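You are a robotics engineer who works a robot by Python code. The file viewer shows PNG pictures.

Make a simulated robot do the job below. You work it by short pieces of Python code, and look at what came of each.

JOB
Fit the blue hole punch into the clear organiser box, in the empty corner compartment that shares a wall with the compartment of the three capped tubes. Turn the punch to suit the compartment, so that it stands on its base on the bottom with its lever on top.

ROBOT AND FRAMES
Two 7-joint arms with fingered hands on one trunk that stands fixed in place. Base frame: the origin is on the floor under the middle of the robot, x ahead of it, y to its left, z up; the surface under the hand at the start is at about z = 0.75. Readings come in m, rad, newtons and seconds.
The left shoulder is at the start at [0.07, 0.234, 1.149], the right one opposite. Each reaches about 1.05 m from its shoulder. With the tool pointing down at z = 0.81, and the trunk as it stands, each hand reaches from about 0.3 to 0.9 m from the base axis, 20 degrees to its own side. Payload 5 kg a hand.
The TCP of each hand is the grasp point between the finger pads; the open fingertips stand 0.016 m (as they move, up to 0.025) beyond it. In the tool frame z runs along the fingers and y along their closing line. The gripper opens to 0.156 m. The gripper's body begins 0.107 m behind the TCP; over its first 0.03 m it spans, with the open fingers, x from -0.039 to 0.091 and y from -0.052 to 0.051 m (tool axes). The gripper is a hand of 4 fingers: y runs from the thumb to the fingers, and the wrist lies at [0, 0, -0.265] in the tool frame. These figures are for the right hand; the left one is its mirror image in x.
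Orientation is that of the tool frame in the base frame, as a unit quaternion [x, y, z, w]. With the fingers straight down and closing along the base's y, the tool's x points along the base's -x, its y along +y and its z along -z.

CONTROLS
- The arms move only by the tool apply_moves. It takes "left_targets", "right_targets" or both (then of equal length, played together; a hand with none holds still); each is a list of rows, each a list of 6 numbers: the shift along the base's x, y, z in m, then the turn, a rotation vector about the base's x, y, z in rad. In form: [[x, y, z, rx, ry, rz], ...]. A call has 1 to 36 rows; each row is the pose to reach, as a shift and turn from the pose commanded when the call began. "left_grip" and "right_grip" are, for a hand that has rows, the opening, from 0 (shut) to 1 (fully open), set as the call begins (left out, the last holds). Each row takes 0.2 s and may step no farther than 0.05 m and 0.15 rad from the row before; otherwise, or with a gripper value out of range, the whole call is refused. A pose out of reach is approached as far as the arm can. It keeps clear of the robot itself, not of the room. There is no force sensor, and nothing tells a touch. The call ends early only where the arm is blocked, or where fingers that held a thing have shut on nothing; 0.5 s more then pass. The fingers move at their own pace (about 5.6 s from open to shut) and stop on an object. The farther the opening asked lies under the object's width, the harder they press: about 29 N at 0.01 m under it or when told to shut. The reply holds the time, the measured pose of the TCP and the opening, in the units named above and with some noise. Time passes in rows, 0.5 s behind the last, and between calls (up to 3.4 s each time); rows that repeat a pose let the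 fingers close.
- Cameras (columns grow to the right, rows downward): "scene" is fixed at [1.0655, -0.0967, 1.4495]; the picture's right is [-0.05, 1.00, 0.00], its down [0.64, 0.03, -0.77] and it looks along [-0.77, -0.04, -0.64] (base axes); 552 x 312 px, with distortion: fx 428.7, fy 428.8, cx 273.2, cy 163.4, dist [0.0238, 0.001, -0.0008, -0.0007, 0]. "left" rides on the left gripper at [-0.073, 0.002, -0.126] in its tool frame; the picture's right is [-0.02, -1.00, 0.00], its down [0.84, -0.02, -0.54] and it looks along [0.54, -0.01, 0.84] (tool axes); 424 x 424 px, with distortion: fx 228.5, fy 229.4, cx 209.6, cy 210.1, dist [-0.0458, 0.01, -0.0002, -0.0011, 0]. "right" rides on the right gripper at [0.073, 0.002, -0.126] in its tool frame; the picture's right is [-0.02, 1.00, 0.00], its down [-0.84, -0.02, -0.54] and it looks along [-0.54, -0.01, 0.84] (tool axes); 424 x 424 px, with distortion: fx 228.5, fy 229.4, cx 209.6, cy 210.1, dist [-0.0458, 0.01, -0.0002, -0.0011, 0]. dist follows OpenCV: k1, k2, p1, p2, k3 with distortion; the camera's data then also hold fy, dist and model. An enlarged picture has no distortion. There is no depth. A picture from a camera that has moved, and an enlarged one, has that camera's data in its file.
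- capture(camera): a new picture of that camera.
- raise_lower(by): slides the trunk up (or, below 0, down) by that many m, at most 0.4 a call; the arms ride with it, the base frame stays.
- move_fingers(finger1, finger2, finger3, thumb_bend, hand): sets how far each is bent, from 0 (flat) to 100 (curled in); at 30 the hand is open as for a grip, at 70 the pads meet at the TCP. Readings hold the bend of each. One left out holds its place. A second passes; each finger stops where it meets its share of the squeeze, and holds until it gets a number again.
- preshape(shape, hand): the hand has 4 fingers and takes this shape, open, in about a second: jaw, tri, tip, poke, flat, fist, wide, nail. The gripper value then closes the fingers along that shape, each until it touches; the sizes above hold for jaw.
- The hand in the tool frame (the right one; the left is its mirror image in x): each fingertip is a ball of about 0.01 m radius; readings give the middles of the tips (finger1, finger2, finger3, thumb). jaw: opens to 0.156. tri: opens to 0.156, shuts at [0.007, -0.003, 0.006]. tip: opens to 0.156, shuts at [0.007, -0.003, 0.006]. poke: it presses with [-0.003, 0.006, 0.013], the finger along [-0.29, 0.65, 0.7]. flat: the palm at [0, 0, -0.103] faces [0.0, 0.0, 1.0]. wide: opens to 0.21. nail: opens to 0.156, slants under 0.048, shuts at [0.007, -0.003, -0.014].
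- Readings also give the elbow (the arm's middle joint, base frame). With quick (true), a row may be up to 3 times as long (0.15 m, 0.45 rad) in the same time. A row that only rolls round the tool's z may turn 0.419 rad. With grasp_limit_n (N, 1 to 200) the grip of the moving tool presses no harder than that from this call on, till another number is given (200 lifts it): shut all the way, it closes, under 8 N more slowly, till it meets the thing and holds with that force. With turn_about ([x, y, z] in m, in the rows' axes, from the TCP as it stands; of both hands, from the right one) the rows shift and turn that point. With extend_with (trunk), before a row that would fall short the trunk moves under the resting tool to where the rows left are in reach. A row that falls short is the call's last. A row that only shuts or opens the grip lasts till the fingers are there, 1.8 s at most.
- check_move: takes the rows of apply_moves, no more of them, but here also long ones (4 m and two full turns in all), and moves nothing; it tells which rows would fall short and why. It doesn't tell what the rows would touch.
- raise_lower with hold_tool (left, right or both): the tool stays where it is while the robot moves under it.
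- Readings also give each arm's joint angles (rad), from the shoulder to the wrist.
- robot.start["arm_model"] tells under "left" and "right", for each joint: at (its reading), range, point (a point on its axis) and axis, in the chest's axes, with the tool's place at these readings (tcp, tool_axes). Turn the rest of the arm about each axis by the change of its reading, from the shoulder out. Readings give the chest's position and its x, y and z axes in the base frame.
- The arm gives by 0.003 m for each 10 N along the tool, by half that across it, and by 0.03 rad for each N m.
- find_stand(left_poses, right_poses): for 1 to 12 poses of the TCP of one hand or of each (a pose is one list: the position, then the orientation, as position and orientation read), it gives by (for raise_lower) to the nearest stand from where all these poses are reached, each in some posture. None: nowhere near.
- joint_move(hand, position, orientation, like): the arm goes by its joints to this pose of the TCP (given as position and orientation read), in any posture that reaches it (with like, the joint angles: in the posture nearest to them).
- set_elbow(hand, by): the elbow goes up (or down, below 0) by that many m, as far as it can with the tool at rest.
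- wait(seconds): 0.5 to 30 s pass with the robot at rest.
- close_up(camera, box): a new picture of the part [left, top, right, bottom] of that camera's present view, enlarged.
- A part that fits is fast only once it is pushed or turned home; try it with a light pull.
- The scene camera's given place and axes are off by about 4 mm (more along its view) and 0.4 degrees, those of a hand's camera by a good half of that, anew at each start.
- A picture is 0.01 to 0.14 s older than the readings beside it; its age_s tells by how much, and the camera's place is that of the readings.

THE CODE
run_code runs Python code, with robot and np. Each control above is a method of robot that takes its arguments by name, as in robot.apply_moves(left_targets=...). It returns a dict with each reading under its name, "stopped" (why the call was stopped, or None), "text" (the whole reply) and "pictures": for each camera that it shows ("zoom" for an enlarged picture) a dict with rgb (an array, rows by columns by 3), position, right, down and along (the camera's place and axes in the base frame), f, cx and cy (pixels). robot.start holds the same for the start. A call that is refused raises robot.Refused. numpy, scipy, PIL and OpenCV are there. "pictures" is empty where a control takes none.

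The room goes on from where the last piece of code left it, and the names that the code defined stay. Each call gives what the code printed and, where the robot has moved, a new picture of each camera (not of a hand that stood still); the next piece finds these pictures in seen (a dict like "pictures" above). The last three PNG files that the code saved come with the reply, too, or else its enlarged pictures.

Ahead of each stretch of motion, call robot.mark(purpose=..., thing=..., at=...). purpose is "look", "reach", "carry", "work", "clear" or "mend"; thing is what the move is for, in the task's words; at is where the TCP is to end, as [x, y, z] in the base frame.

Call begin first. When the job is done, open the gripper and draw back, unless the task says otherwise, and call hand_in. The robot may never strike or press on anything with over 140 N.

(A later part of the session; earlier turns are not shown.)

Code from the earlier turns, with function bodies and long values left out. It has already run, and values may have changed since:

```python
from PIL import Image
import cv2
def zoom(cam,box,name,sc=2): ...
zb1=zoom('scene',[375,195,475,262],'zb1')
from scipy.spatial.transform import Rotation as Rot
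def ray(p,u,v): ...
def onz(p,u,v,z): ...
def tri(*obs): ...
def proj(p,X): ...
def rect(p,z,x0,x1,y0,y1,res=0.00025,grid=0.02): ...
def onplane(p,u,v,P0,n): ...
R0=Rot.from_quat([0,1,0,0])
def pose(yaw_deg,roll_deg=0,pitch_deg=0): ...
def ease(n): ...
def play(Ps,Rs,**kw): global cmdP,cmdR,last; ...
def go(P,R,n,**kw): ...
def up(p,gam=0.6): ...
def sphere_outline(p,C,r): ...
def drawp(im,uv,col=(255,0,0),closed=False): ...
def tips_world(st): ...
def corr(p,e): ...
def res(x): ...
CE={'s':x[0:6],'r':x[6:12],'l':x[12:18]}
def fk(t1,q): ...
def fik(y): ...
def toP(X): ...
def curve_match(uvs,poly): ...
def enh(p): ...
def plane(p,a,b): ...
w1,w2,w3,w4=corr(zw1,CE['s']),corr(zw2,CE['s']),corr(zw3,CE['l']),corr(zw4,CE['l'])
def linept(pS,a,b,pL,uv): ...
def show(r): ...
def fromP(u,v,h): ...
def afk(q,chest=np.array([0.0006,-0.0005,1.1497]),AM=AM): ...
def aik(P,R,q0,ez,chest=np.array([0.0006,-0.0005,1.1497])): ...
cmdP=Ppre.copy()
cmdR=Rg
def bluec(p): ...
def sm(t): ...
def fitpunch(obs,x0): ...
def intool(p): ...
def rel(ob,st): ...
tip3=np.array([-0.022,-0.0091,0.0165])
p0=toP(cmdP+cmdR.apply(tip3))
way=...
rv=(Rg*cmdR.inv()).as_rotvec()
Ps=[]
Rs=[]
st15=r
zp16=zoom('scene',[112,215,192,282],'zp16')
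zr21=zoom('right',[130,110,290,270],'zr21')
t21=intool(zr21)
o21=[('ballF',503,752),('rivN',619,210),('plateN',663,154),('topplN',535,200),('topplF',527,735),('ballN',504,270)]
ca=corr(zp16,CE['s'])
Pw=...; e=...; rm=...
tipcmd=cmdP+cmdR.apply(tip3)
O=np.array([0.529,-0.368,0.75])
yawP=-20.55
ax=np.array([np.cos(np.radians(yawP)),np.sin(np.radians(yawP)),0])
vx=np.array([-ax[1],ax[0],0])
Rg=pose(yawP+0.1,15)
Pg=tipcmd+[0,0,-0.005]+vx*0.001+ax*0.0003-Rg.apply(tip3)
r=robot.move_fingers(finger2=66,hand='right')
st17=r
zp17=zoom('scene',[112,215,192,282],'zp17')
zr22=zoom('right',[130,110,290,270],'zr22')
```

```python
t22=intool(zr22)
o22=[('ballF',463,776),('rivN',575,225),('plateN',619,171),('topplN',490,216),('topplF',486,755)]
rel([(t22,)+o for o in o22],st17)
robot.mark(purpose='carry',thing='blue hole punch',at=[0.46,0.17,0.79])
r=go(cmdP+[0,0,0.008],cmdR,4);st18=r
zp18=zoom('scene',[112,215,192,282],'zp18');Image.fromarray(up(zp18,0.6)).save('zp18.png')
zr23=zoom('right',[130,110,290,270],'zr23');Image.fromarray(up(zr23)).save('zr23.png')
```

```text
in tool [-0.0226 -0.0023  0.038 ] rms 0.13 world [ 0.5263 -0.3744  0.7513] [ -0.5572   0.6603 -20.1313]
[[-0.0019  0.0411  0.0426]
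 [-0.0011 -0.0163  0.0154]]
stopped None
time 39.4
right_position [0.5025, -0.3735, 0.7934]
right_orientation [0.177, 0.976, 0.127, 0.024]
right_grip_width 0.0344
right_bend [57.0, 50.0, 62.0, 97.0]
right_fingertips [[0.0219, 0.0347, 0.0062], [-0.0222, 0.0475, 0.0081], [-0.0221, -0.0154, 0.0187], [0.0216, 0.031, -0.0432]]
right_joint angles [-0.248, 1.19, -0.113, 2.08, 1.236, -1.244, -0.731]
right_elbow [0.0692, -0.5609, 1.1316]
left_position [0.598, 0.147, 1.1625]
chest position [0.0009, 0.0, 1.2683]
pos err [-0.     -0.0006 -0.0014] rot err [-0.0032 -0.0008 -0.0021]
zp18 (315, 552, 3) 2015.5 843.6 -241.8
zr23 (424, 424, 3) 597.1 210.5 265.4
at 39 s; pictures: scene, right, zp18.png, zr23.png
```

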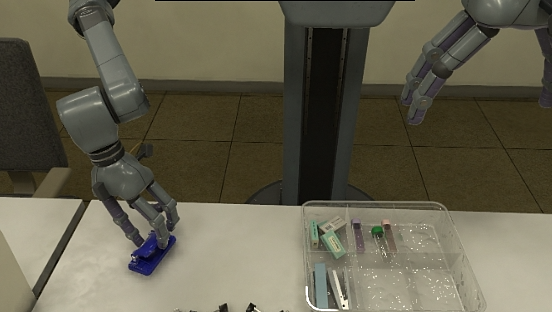

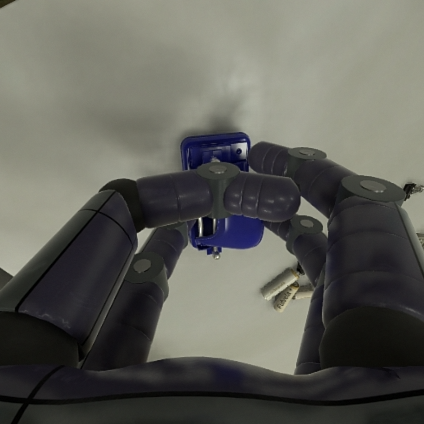

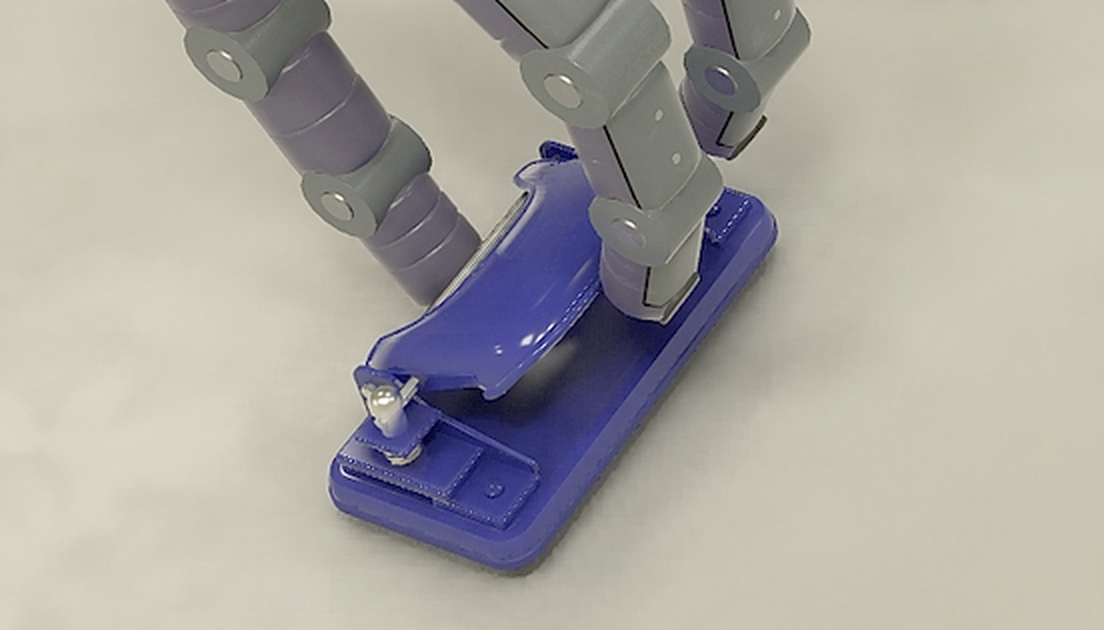

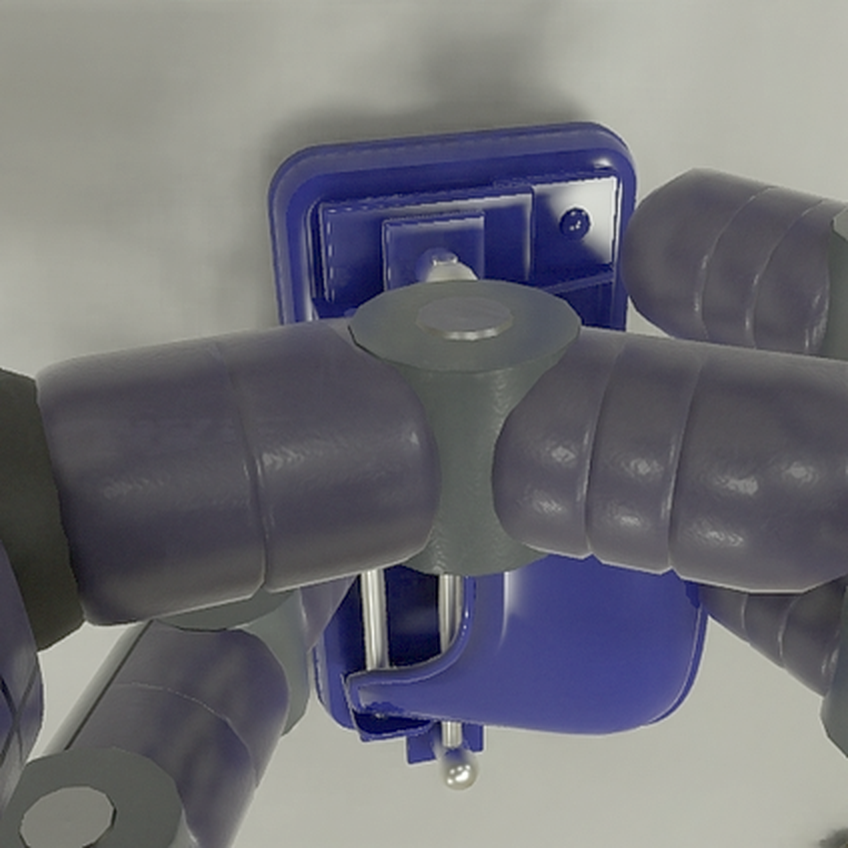

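```python
t23=intool(zr23)
o23=[('ballF',458,768),('rivN',574,222),('plateN',619,168),('topplN',485,212),('topplF',484,747)]
Pt,Rt=rel([(t23,)+o for o in o23],st18)
Rm=pose(-6,14);Pm=np.array([0.495,-0.135,0.862])
n=13;t=np.arange(1,n+1)/n;Ps=[];Rs=[];rv=(Rm*cmdR.inv()).as_rotvec()
for k in t:
    a=sm(k);b=sm(k/0.85)
    Ps.append(np.r_[cmdP[:2]+(Pm-cmdP)[:2]*a,cmdP[2]+(Pm-cmdP)[2]*b]);Rs.append(Rot.from_rotvec(rv*a)*cmdR)
def chk(Ps,Rs):return robot.check_move(right_targets=[[float(v) for v in list(P-cmdP)+list((R*cmdR.inv()).as_rotvec())] for P,R in zip(Ps,Rs)])['text']
tx=chk(Ps,Rs);print(tx)
if tx.startswith('every row'):
    r=play(Ps,Rs);st19=r
    zr24=zoom('right',[130,110,290,270],'zr24');Image.fromarray(up(zr24)).save('zr24.png')
    zp19=zoom('scene',[205,170,305,255],'zp19',sc=3);Image.fromarray(up(zp19,0.6)).save('zp19.png')
```

```text
in tool [-0.0223 -0.002   0.0398] rms 0.16 world [ 0.5264 -0.3736  0.7545] [  1.5941   1.233  -19.8184]
[[-0.0006  0.0409  0.0422]
 [-0.0009 -0.0179  0.0175]]
every row is in reach
right fingertips at the last pose, as now bent (base frame): [[0.477, -0.097, 0.865], [0.522, -0.09, 0.866], [0.516, -0.147, 0.841], [0.475, -0.113, 0.911]]
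stopped None
time 42.3
right_position [0.4958, -0.1342, 0.8607]
right_orientation [0.054, 0.991, 0.124, 0.004]
right_grip_width 0.0347
right_bend [57.0, 50.0, 62.0, 98.0]
right_fingertips [[0.0219, 0.0347, 0.0062], [-0.0222, 0.0475, 0.0081], [-0.0221, -0.0154, 0.0187], [0.0216, 0.031, -0.0432]]
right_joint angles [0.298, 0.833, -0.641, 2.257, 1.004, -1.621, -0.503]
right_elbow [0.1682, -0.4789, 1.0362]
left_position [0.5981, 0.1472, 1.1624]
chest position [0.0009, 0.0003, 1.2683]
pos err [ 0.0008  0.0008 -0.0013] rot err [ 0.0049  0.005  -0.0035]
zr24 (424, 424, 3) 597.1 210.5 265.4
zp19 (315, 552, 3) 1588.8 343.2 -24.7
at 42 s; pictures: scene, right, zr24.png, zp19.png
```

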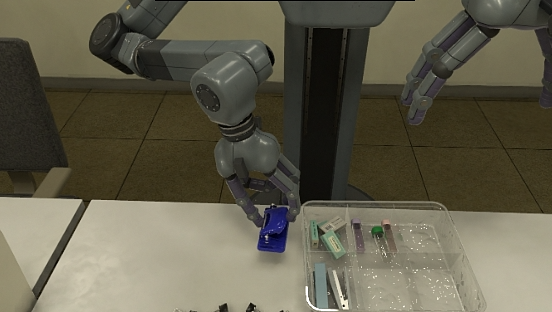

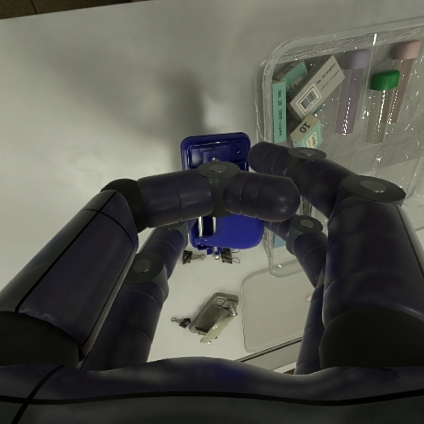

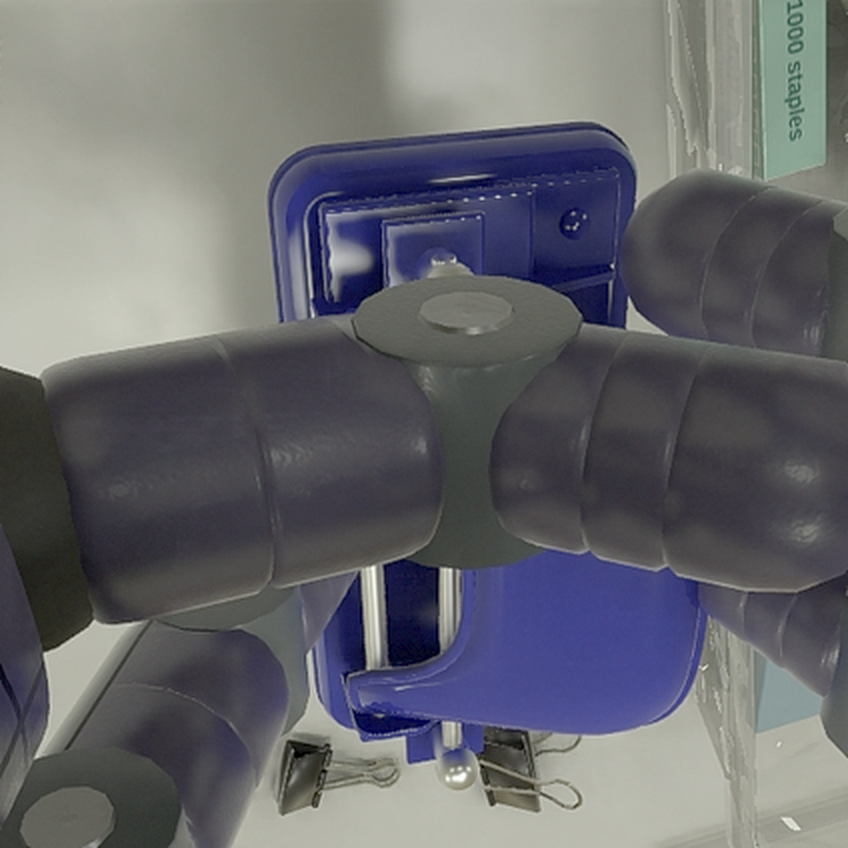

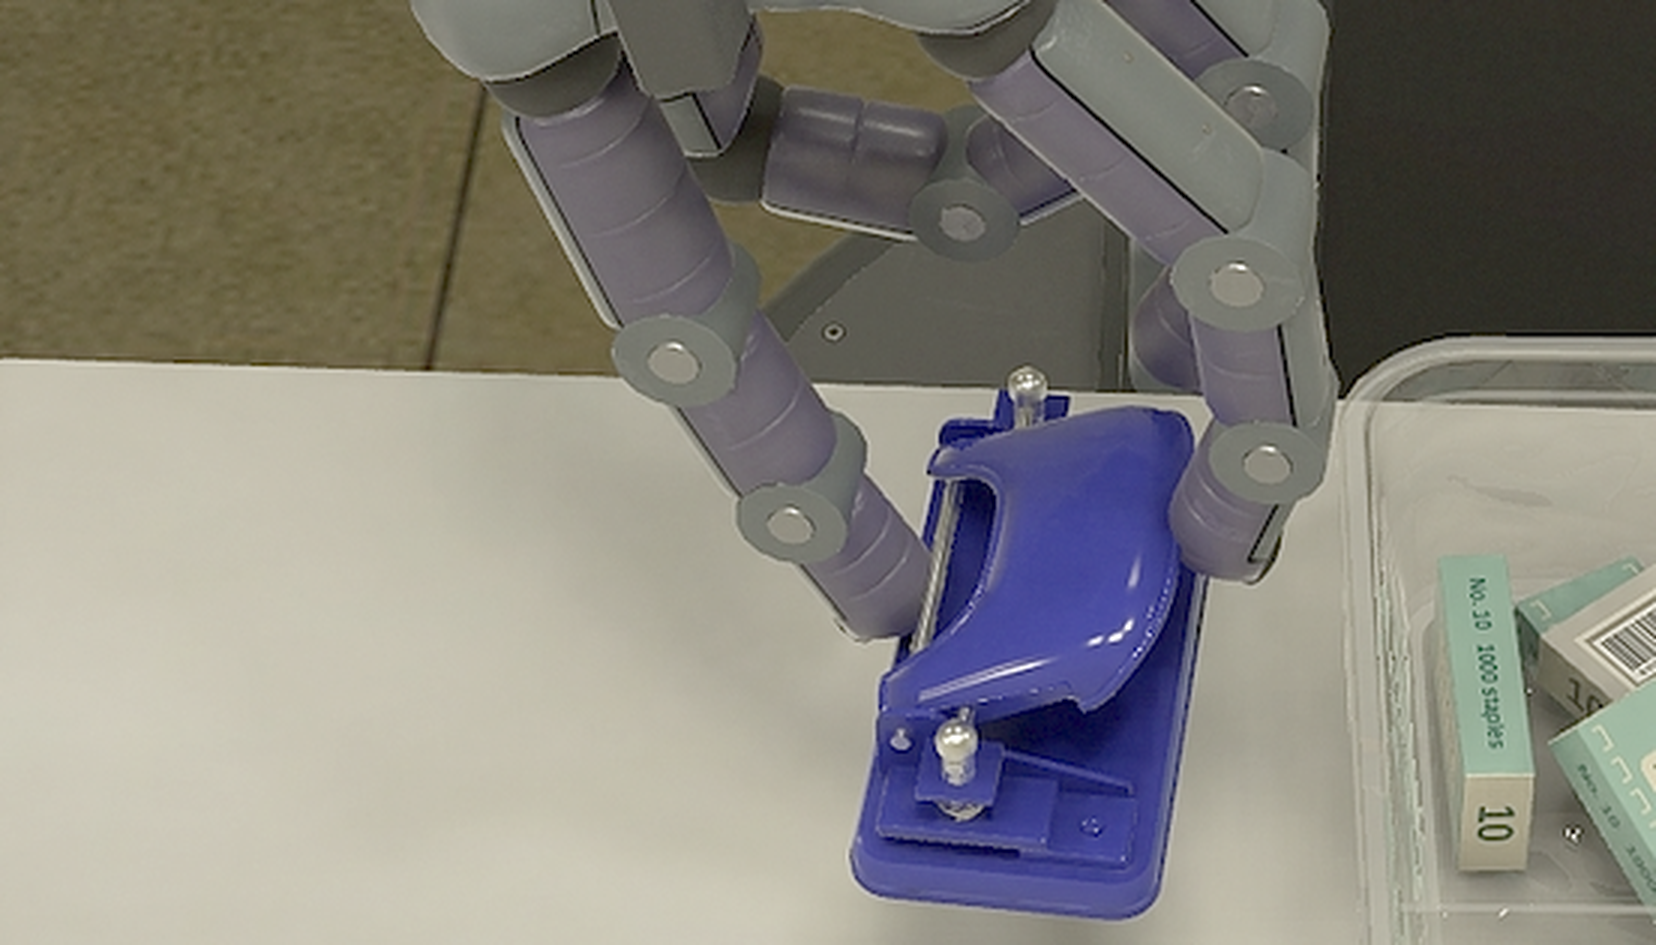

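```python
c19=corr(zp19,CE['s'])
o24=[('ballF',457,768),('rivN',573,222),('plateN',619,168),('topplN',485,212),('topplF',484,747)]
Pw,e,rm=fitpunch([(c19,'ballF',957,740),(c19,'ballN',1027,386),(c19,'rivF',1092,826),(c19,'plateF',1131,861),(c19,'topplF',993,803),(c19,'topplN',1070,396)]+[(corr(zr24,CE['r']),)+o for o in o24],np.r_[0.51,-0.13,0.82,0,0,-0.1]);print(Pw,e,rm)
Pt,Rt=rel([(intool(zr24),)+o for o in o24],st19)
Rh=Rot.from_quat(st19['right_orientation']);Ph=np.array(st19['right_position']);Rm_=Rh.as_matrix()
JT={}
for nm,uv,xx in [('pip3',(673,362),-0.0332),('dip3',(790,524),-0.0314),('pip2',(1235,285),-0.0332),('dip2',(1266,463),-0.0314),('pip1',(1250,104),0.0108)]:
    X=onplane(c19,*uv,Ph+Rm_[:,0]*xx,Rm_[:,0]);JT[nm]=Rm_.T@(X-Ph);print(nm,JT[nm],'rel punch (level)',Rot.from_euler('z',e[2],degrees=True).inv().apply(X-Pw))
for nm,uv in [('f3 back',(700,450)),('f3 back2',(820,595)),('f3 dip edge',(745,490)),('f2 back',(1290,520)),('f2 dip edge',(1327,430))]:
    X=onplane(c19,*uv,Ph+Rm_[:,0]*-0.022,Rm_[:,0]);print(nm,Rot.from_euler('z',e[2],degrees=True).inv().apply(X-Pw))
print(Rot.from_euler('z',e[2],degrees=True).inv().apply(tips_world(st19)-Pw))
zb3=zoom('scene',[375,195,475,262],'zb3')
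print(np.abs(zb3['rgb'].astype(float)-zb1['rgb']).mean(),cv2.phaseCorrelate(zb3['rgb'].mean(2)[30:],zb1['rgb'].mean(2)[30:]))
```

```text
[ 0.5182 -0.1275  0.8224] [ 1.3611  1.0978 -5.3352] 0.22171476020416817
in tool [-0.0223 -0.0021  0.0398] rms 0.18 world [ 0.5186 -0.1288  0.8215] [ 1.0594  1.6505 -5.4747]
[[-0.0006  0.041   0.0422]
 [-0.0009 -0.0178  0.0175]]
pip3 [-0.0332 -0.03   -0.0511] rel punch (level) [ 0.0111 -0.0509  0.0803]
dip3 [-0.0314 -0.0223 -0.0105] rel punch (level) [ 0.0094 -0.0335  0.0429]
pip2 [-0.0332  0.0659 -0.0585] rel punch (level) [0.0127 0.0402 0.1111]
dip2 [-0.0314  0.0612 -0.0174] rel punch (level) [0.0107 0.0458 0.0701]
pip1 [ 0.0108  0.0624 -0.0573] rel punch (level) [-0.0314  0.0378  0.1093]
f3 back [-0.0002 -0.0504  0.0483]
f3 back2 [-0.0001 -0.0312  0.0154]
f3 dip edge [-0.0002 -0.0431  0.0397]
f2 back [0.0013 0.0493 0.0473]
f2 dip edge [0.0015 0.0548 0.0695]
[[-0.043   0.0267  0.041 ]
 [ 0.0013  0.0389  0.042 ]
 [ 0.0002 -0.0195  0.0163]
 [-0.0427  0.0109  0.0879]]
zb3 (315, 552, 3) 2015.5 -435.4 -148.4
5.671848401196227 ((-0.02996186904908882, -0.039723370102933586), 0.9264151539619644)
at 42 s; pictures: zb3.png
```

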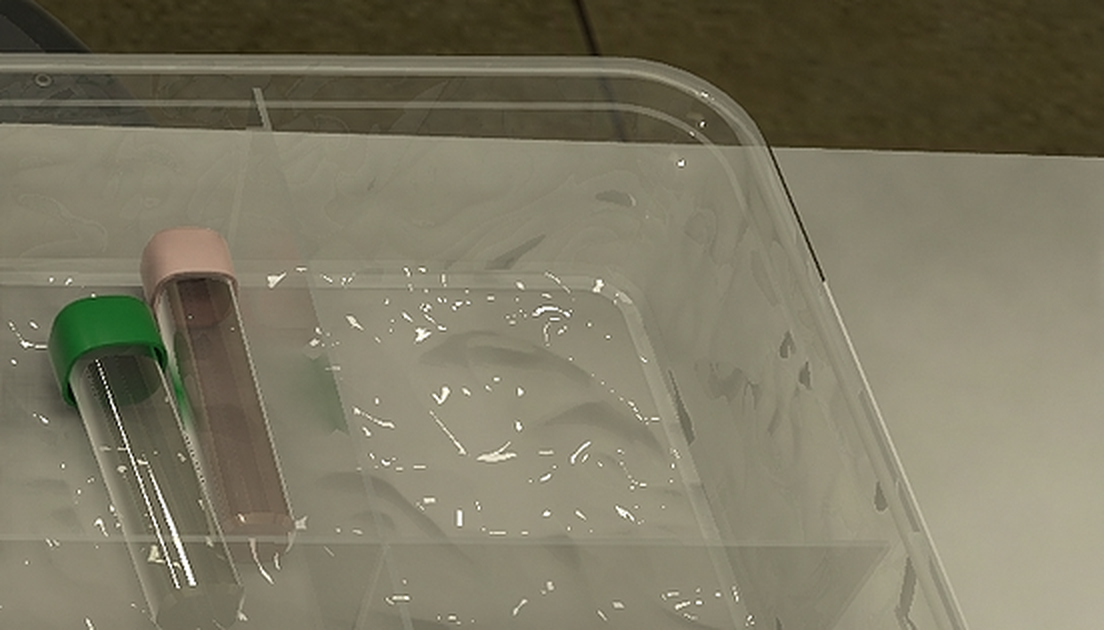

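```python
yawB=2.1;bx=np.array([np.cos(np.radians(yawB)),np.sin(np.radians(yawB)),0]);by=np.array([-bx[1],bx[0],0])
B0=np.array([0.4845,0.1301,0.7515])   # middle of the divider's face, on the floor
def toB(X):X=np.asarray(X)-B0;return np.stack([X@bx,X@by,X[...,2]],-1)
def fromB(a,s,h):return B0+a*bx+s*by+np.array([0,0,h])
Rt2=Rh.inv()*Rot.from_euler('xyz',[1.2,1.3,-5.4],degrees=True);Pt2=(Pt+Rh.inv().apply(Pw-Ph))/2;print(Pt2)
Rin=Rot.from_euler('xyz',[-1.6,0.2,yawB],degrees=True)*Rt2.inv()
Pin=fromB(0,0.0447,0.001)-Rin.apply(Pt2);print(Pin,(Rin*R0.inv()).as_euler('xyz',degrees=True))
robot.mark(purpose='carry',thing='blue hole punch',at=[float(v) for v in Pin])
Pa=Pin+[0,0,0.063]
n=13;t=np.arange(1,n+1)/n;Ps=[];Rs=[];rv=(Rin*cmdR.inv()).as_rotvec()
for k in t:
    a=sm(k);b=sm((k-0.65)/0.35)
    Ps.append(np.r_[cmdP[:2]+(Pa-cmdP)[:2]*a,cmdP[2]+(Pa-cmdP)[2]*b+0.008*np.sin(np.pi*k)]);Rs.append(Rot.from_rotvec(rv*a)*cmdR)
tx=chk(Ps+[Pin],Rs+[Rin]);print(tx)
if tx.startswith('every row'):
    r=play(Ps,Rs);st20=r
    zr25=zoom('right',[110,60,320,270],'zr25');Image.fromarray(up(zr25,0.7)).save('zr25.png')
    zp20=zoom('scene',[365,185,485,280],'zp20',sc=3);Image.fromarray(up(zp20,0.8)).save('zp20.png')
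    zl9=zoom('left',[155,115,245,205],'zl9');Image.fromarray(up(zl9,0.8)).save('zl9.png')
```

```text
[-0.022  -0.0013  0.0395]
[0.4604 0.1677 0.7912] [11.4627 -0.8248  1.3502]
every row is in reach
right fingertips at the last pose, as now bent (base frame): [[0.438, 0.203, 0.792], [0.481, 0.216, 0.793], [0.483, 0.157, 0.771], [0.437, 0.189, 0.839]]
stopped None
time 45.4
right_position [0.4618, 0.1683, 0.8533]
right_orientation [-0.011, 0.995, 0.101, 0.006]
right_grip_width 0.0346
right_bend [57.0, 50.0, 62.0, 97.0]
right_fingertips [[0.0219, 0.0347, 0.0062], [-0.0222, 0.0475, 0.0081], [-0.0221, -0.0154, 0.0187], [0.0216, 0.031, -0.0432]]
right_joint angles [0.611, 0.159, -1.162, 1.89, 0.705, -1.738, -0.237]
right_elbow [0.2856, -0.2581, 0.9868]
left_position [0.5981, 0.1473, 1.1624]
chest position [0.001, 0.0004, 1.2681]
pos err [ 0.0014  0.0006 -0.0009] rot err [ 0.0021  0.0003 -0.0029]
zr25 (424, 424, 3) 449.3 200.3 303.6
zp20 (315, 552, 3) 1422.3 -225.8 -71.8
zl9 (424, 424, 3) 1066.7 256.8 446.9
at 45 s; pictures: scene, right, zr25.png, zp20.png, zl9.png
```

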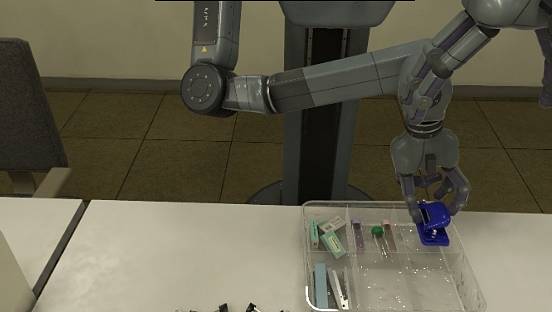

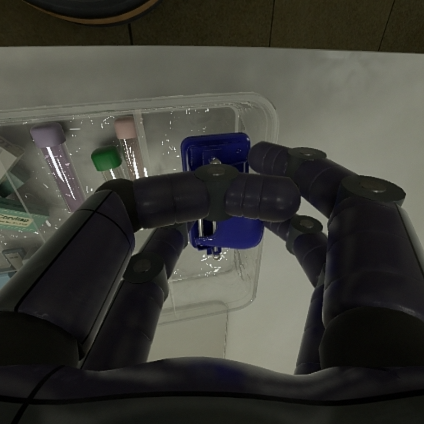

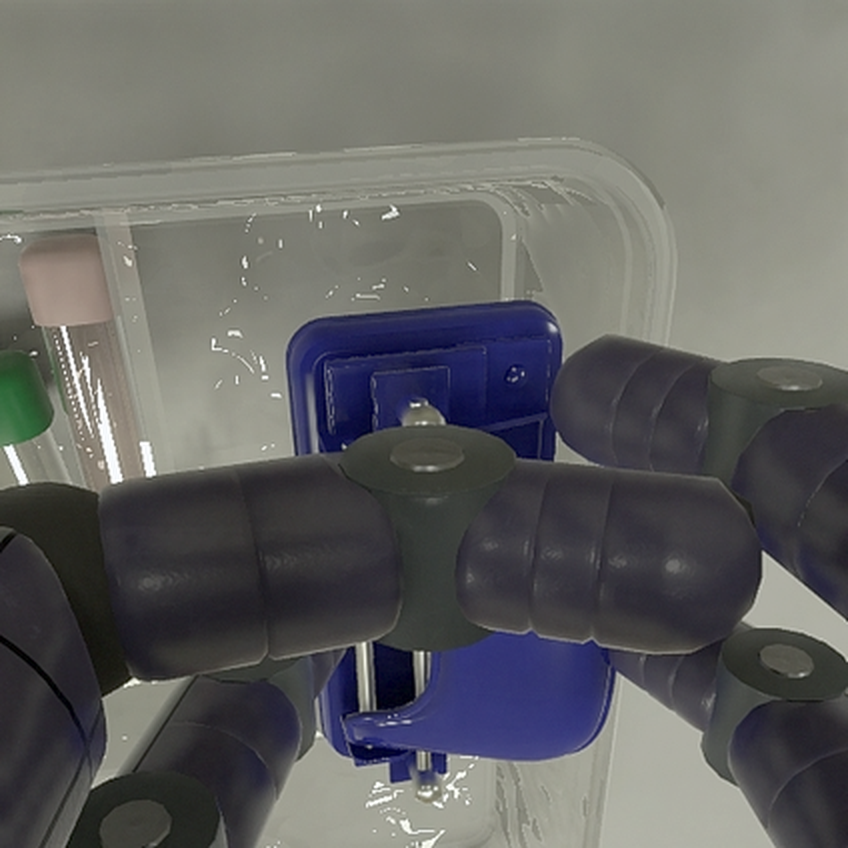

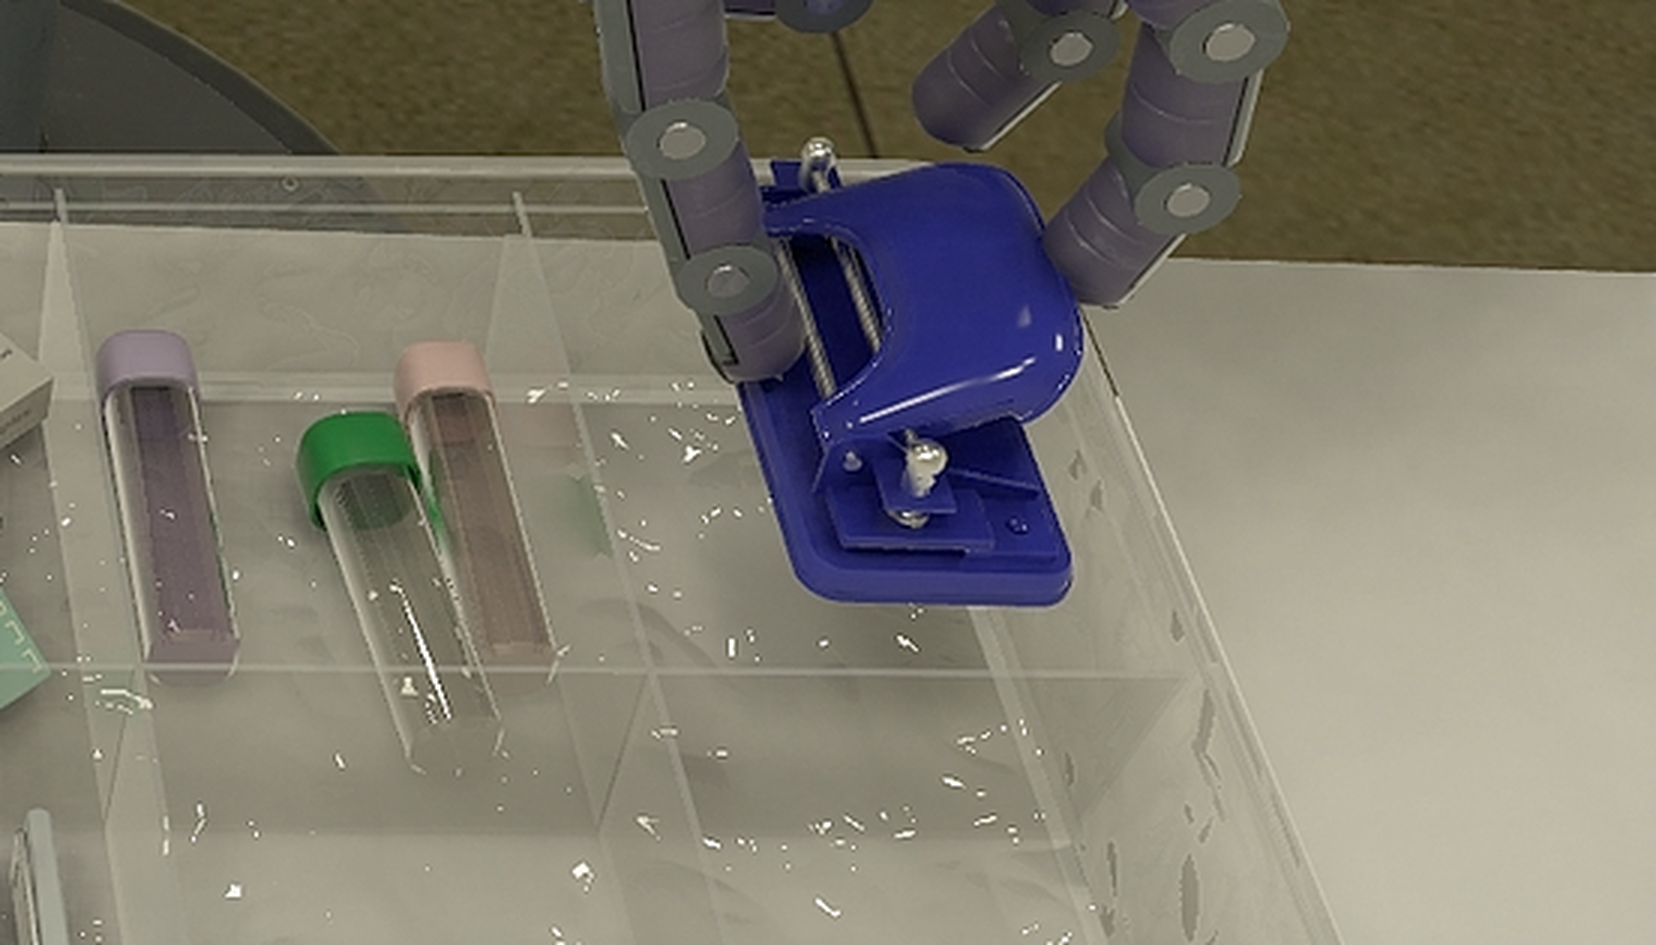

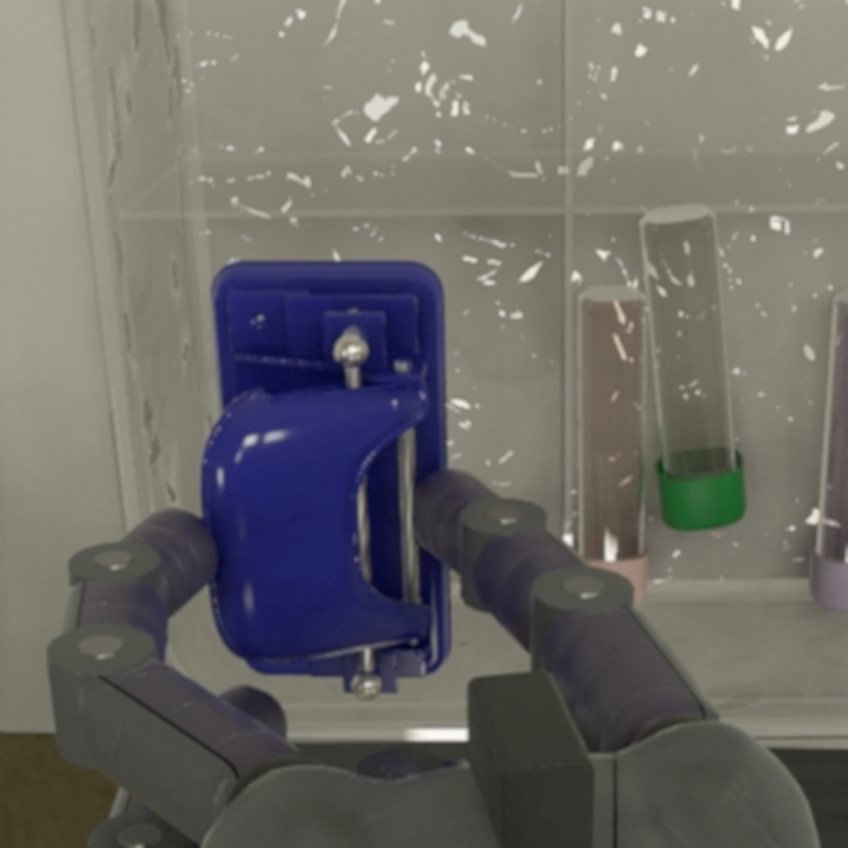

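```python
c20=corr(zp20,CE['s']);c25=corr(zr25,CE['r']);cl9=corr(zl9,CE['l'])
obS=[(c20,'ballF',927,458),(c20,'ballN',818,154),(c20,'rivF',1016,525),(c20,'plateF',1058,554),(c20,'topplF',957,509)]
obR=[(c25,'ballF',428,787),(c25,'rivN',514,375),(c25,'plateN',548,335),(c25,'topplN',448,367),(c25,'topplF',447,770)]
obL=[(cl9,'ballF',351,349),(cl9,'ballN',367,686),(cl9,'rivF',259,321),(cl9,'plateF',230,290),(cl9,'topplF',324,313),(cl9,'topplN',344,691)]
for o in (obS+obR,obL+obR,obS+obL+obR):
    Pw,e,rm=fitpunch(o,np.r_[0.48,0.175,0.81,0,0,0]);print(toB(Pw),e,rm)
print('cross',[toB(onz(p,*uv,0.801)) for p,uv in [(c20,(648,671)),(cl9,(569,212))]],toB(tri((c20,648,671),(cl9,569,212))[0]))
print('left: div',toB(onz(cl9,567,500,0.801)),'rim inner',toB(onz(cl9,143,480,0.806)),'div end',toB(onz(cl9,121,216,0.801)),'floor near',toB(onz(cl9,720,578,0.7515)))
print('right: div top',toB(onz(c25,98,215,0.801)),toB(onz(c25,148,460,0.801)),'foot',toB(onz(c25,158,440,0.7515)),'floor near',toB(onz(c25,400,205,0.7515)),toB(onz(c25,180,221,0.7515)),'floor side',toB(onz(c25,501,280,0.7515)),'rim outer',toB(onz(c25,676,280,0.806)),toB(onz(c25,603,800,0.806)),'inner',toB(onz(c25,653,280,0.806)),'near rim outer',toB(onz(c25,400,146,0.806)))
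print(toB(tips_world(st20)))
for nm,a,b in [('dip3',(726,279),(506,519)),('pip3',(682,141),(586,589)),('dip2',(1187,200),(114,560)),('pip2',(1229,41),(101,646))]:
    X,e_=tri((c20,*a),(cl9,*b));print(nm,toB(X),e_)
```

```text
[0.0005 0.045  0.0606] [-1.8122 -0.2907  1.7705] 0.20668709844603217
[0.0013 0.045  0.0595] [-2.1045 -0.3198  1.54  ] 0.33671938793517103
[0.0012 0.045  0.0602] [-1.8903 -0.6351  1.6224] 0.4176638548677311
cross [array([ 0.0577, -0.0017,  0.0495]), array([ 0.0589, -0.0017,  0.0495])] [ 0.0591 -0.0019  0.0509]
left: div [-0.01   -0.0016  0.0495] rim inner [-0.0018  0.0995  0.0545] div end [0.059  0.0988 0.0495] floor near [-0.0539 -0.0448  0.    ]
right: div top [-0.0677 -0.0019  0.0495] [-0.0214 -0.0019  0.0495] foot [-0.0056 -0.0035  0.    ] floor near [-0.0572  0.0619  0.    ] [-0.0573  0.0106  0.    ] floor side [-0.038   0.0873  0.    ] rim outer [-0.049   0.1065  0.0545] [0.0963 0.1052 0.0545] inner [-0.0494  0.1015  0.0545] near rim outer [-0.076   0.0511  0.0545]
[[-0.0426  0.0746  0.1024]
 [ 0.0017  0.0868  0.1037]
 [ 0.0009  0.0273  0.0807]
 [-0.0432  0.0611  0.15  ]]
dip3 [0.0095 0.0131 0.1062] [0.0, 0.0]
pip3 [ 0.0105 -0.0028  0.1438] [0.0001, 0.0001]
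dip2 [0.0113 0.0933 0.1295] [0.0002, 0.0002]
pip2 [0.0123 0.0894 0.171 ] [0.0002, 0.0002]
at 45 s; pictures: none, as the robot has not moved
```

```python
Rin2=Rot.from_euler('xyz',[0,0.3,0.3],degrees=True)*cmdR
Pn=cmdP+cmdR.apply(Pt2)+[-0.0003,0,-0.054]-Rin2.apply(Pt2)
r=go(Pn,Rin2,9);st21=r
def look(tag):
    a=zoom('right',[110,60,320,270],'r'+tag);Image.fromarray(up(a,0.7)).save('r'+tag+'.png')
    b=zoom('scene',[365,190,485,285],'s'+tag,sc=3);Image.fromarray(up(b,0.8)).save('s'+tag+'.png')
    c=zoom('left',[155,115,245,205],'l'+tag);Image.fromarray(up(c,0.8)).save('l'+tag+'.png')
    return corr(a,CE['r']),corr(b,CE['s']),corr(c,CE['l'])
Ra,Sa,La=look('a')
```

```text
stopped None
time 47.5
right_position [0.461, 0.1676, 0.7986]
right_orientation [-0.015, 0.995, 0.1, 0.003]
right_grip_width 0.0346
right_bend [57.0, 50.0, 62.0, 97.0]
right_fingertips [[0.0219, 0.0347, 0.0062], [-0.0222, 0.0475, 0.0081], [-0.0221, -0.0154, 0.0187], [0.0216, 0.031, -0.0432]]
right_joint angles [0.576, 0.18, -1.21, 1.822, 0.667, -1.632, -0.278]
right_elbow [0.2688, -0.2673, 0.9792]
left_position [0.5981, 0.1474, 1.1624]
chest position [0.0009, 0.0005, 1.2681]
pos err [ 0.0006  0.0001 -0.0017] rot err [0.     0.0002 0.0004]
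ra (424, 424, 3) 449.3 200.3 303.6
sa (315, 552, 3) 1422.3 -225.8 -88.3
la (424, 424, 3) 1066.7 256.8 446.9
at 48 s; pictures: scene, right, ra.png, sa.png, la.png
```

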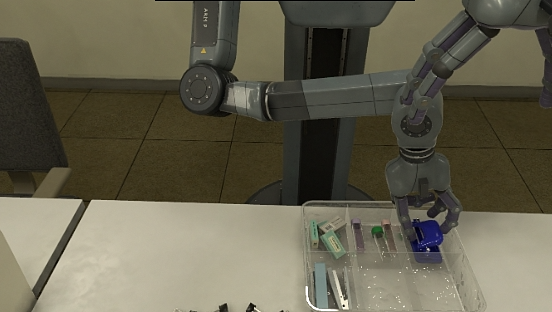

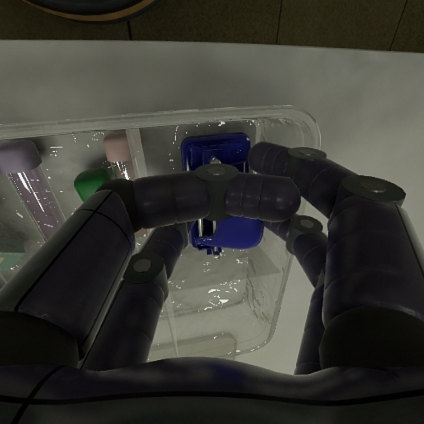

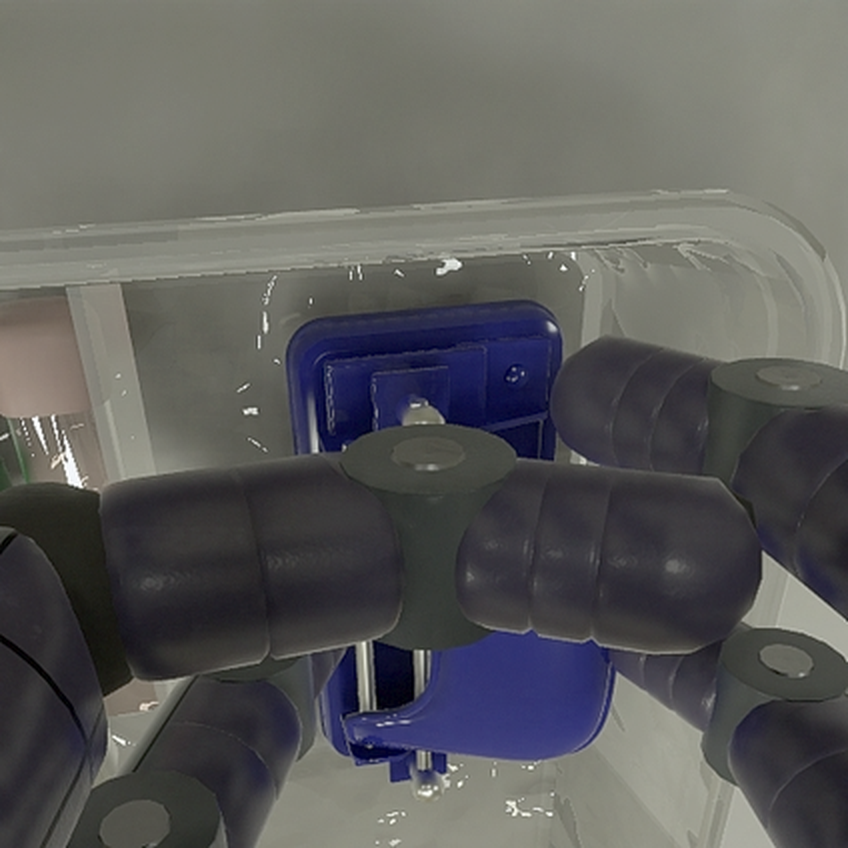

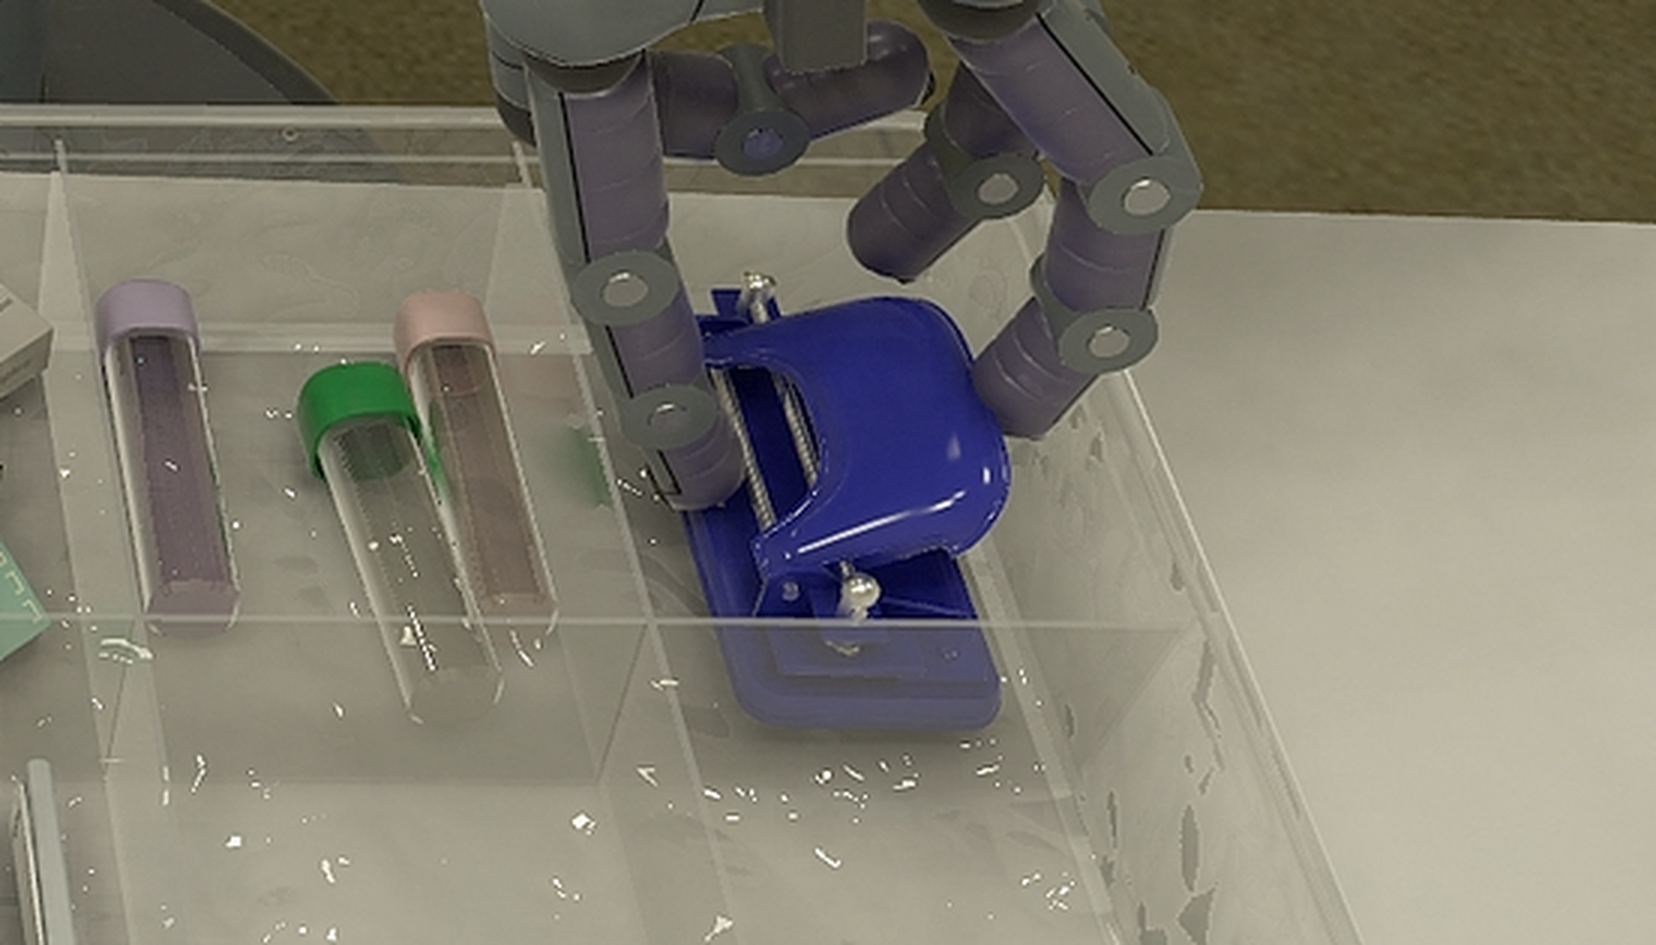

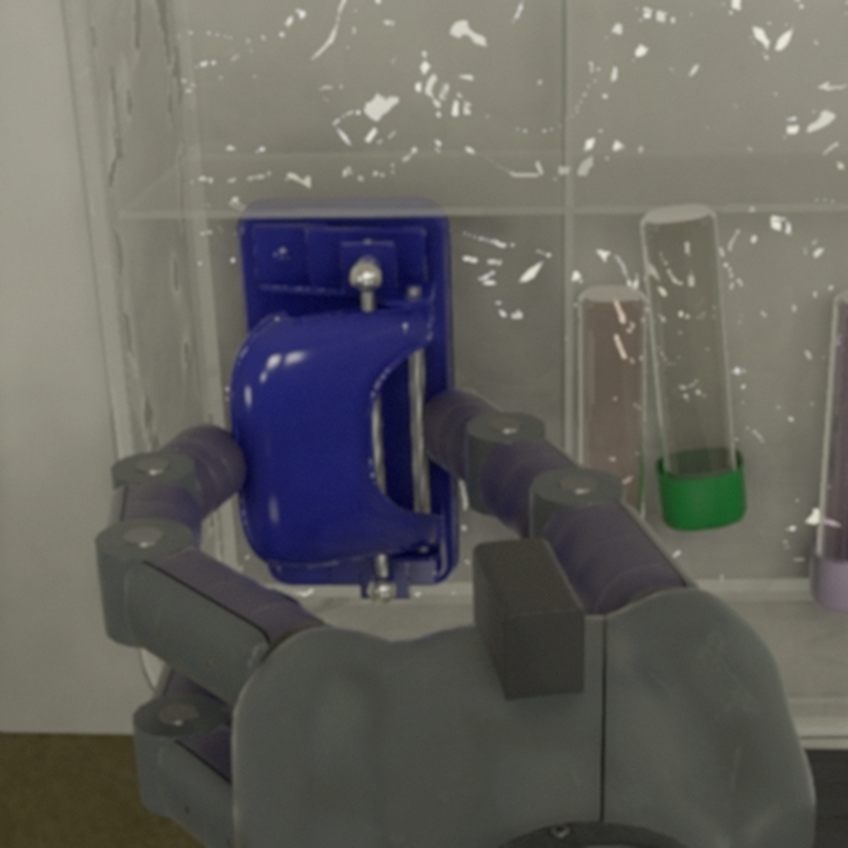

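```python
obS=[(Sa,'ballF',861,590),(Sa,'ballN',758,287),(Sa,'rivF',948,654),(Sa,'topplF',887,642)]
obR=[(Ra,'ballF',428,787),(Ra,'rivN',514,375),(Ra,'plateN',548,335),(Ra,'topplN',448,367),(Ra,'topplF',447,770)]
obL=[(La,'ballF',366,274),(La,'ballN',382,590),(La,'rivF',281,254),(La,'plateF',253,226),(La,'topplF',341,243),(La,'topplN',361,597)]
for o in (obS+obR,obL+obR):
    Pw,e,rm=fitpunch(o,np.r_[0.48,0.175,0.76,0,0,0]);print(toB(Pw),e,rm)
for nm,a,b in [('dip3',(666,417),(506,429)),('pip3',(624,289),(578,488)),('dip2',(1106,340),(153,467)),('pip2',(1144,197),(143,537))]:
    X,e_=tri((Sa,*a),(La,*b));print(nm,toB(X),e_)
o,n=plane(Sa,(200,782),(560,783));print('far divider foot',toB(onplane(La,400,154,o,n)))
o,n=plane(w1,(10,514),(130,514));print('floor near edge',toB(onplane(c25,400,205,o,n)))
o,n=plane(w2,(205,0),(430,630));print('floor side',toB(onplane(Ra,582,310,o,n)),toB(onz(Ra,582,310,0.7515)))
print('div top',toB(onz(Ra,70,290,0.801)),toB(onz(Ra,115,478,0.801)),'foot',toB(onz(Ra,157,465,0.7515)))
z1=zoom('left',[160,150,225,185],'z1');Image.fromarray(enh(z1)).save('z1.png')
z2=zoom('right',[260,100,340,300],'z2');Image.fromarray(up(z2,0.7)).save('z2.png')
```

```text
[0.0013 0.0442 0.008 ] [-1.9227 -0.5277  1.9886] 0.27702234347991145
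[0.0015 0.0444 0.0079] [-1.646  -0.4195  2.2093] 0.277980233669818
dip3 [0.0086 0.0128 0.0513] [0.0003, 0.0003]
pip3 [ 0.0094 -0.0029  0.0893] [0.0001, 0.0001]
dip2 [0.0098 0.0928 0.0759] [0.0003, 0.0003]
pip2 [0.0103 0.0894 0.1161] [0.0003, 0.0003]
far divider foot [0.0603 0.0381 0.0031]
floor near edge [-0.0568  0.0624 -0.0028]
floor side [-0.0402  0.0924 -0.013 ] [-0.044  0.087  0.   ]
div top [-0.0664 -0.0033  0.0495] [-0.0402 -0.0028  0.0495] foot [-0.0201 -0.0011  0.    ]
z1 (424, 424, 3) 1483.4 323.3 488.4
z2 (424, 424, 3) 474.8 20.3 233.5
at 48 s; pictures: z1.png, z2.png
```

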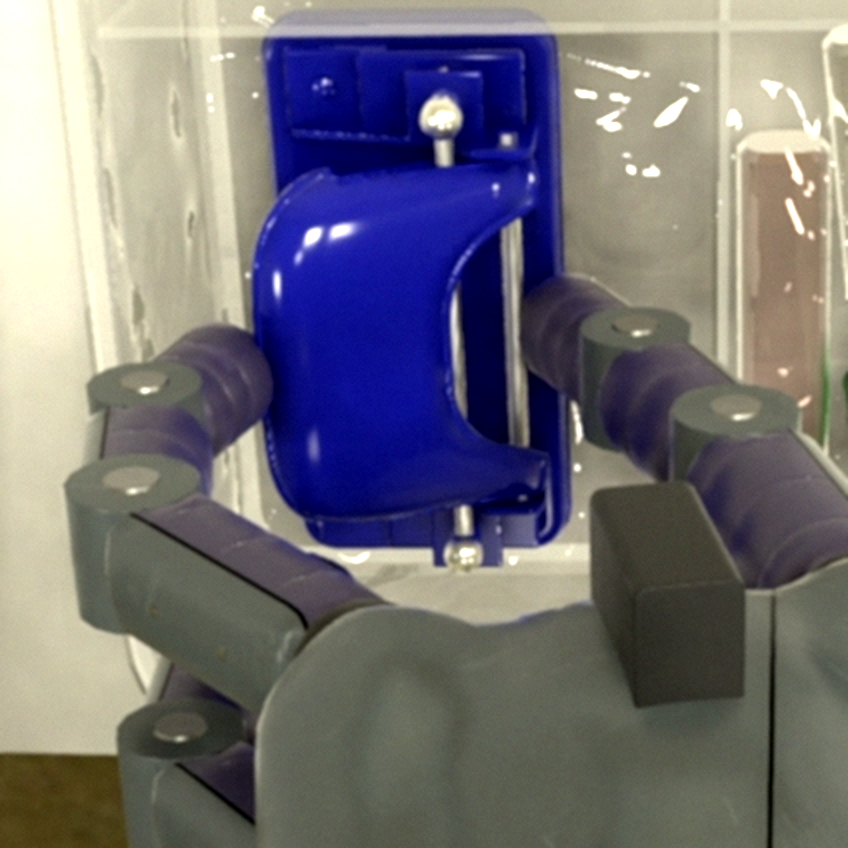

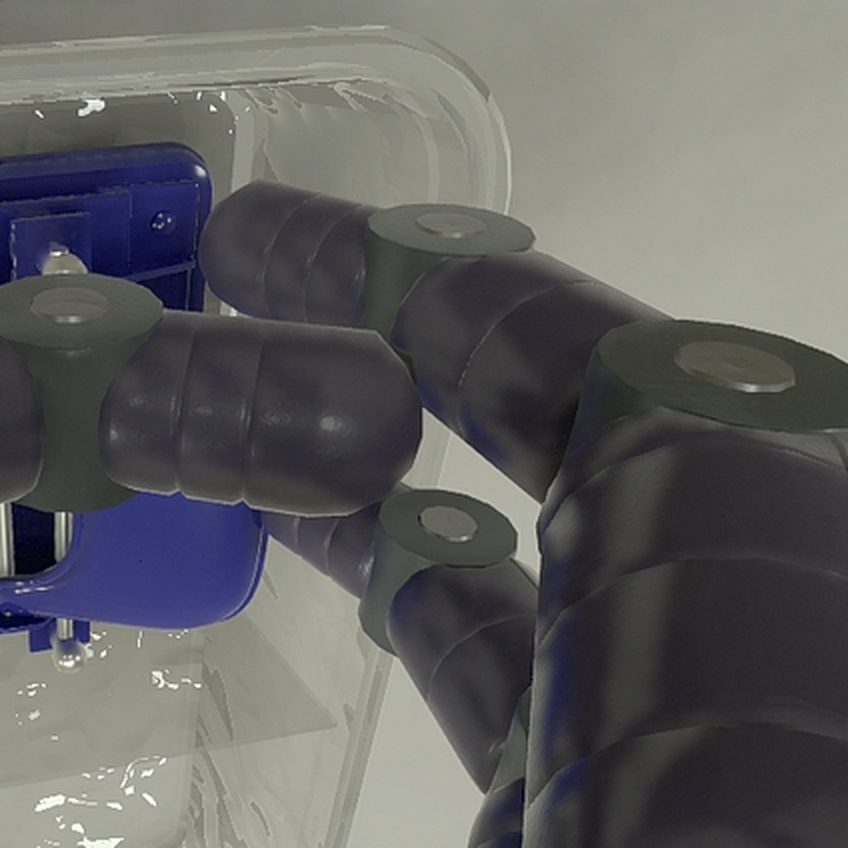

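```python
r=go(cmdP+[0,-0.0013,-0.0035],cmdR,4,grasp_limit_n=4);st22=r
Rb,Sb,Lb=look('b')
```

```text
stopped None
time 48.5
right_position [0.461, 0.1676, 0.7966]
right_orientation [-0.016, 0.995, 0.101, 0.005]
right_grip_width 0.0352
right_bend [57.0, 50.0, 62.0, 99.0]
right_fingertips [[0.0219, 0.0347, 0.0062], [-0.0224, 0.0476, 0.0074], [-0.0221, -0.0155, 0.0184], [0.0218, 0.0303, -0.044]]
right_joint angles [0.571, 0.183, -1.211, 1.822, 0.663, -1.627, -0.279]
right_elbow [0.271, -0.2656, 0.9757]
left_position [0.598, 0.1474, 1.1624]
chest position [0.0009, 0.0005, 1.2682]
pos err [ 0.0006  0.0014 -0.0002] rot err [ 0.0021 -0.004   0.002 ]
rb (424, 424, 3) 449.3 200.3 303.6
sb (315, 552, 3) 1422.3 -225.8 -88.3
lb (424, 424, 3) 1066.7 256.8 446.9
at 48 s; pictures: scene, rb.png, sb.png, lb.png
```

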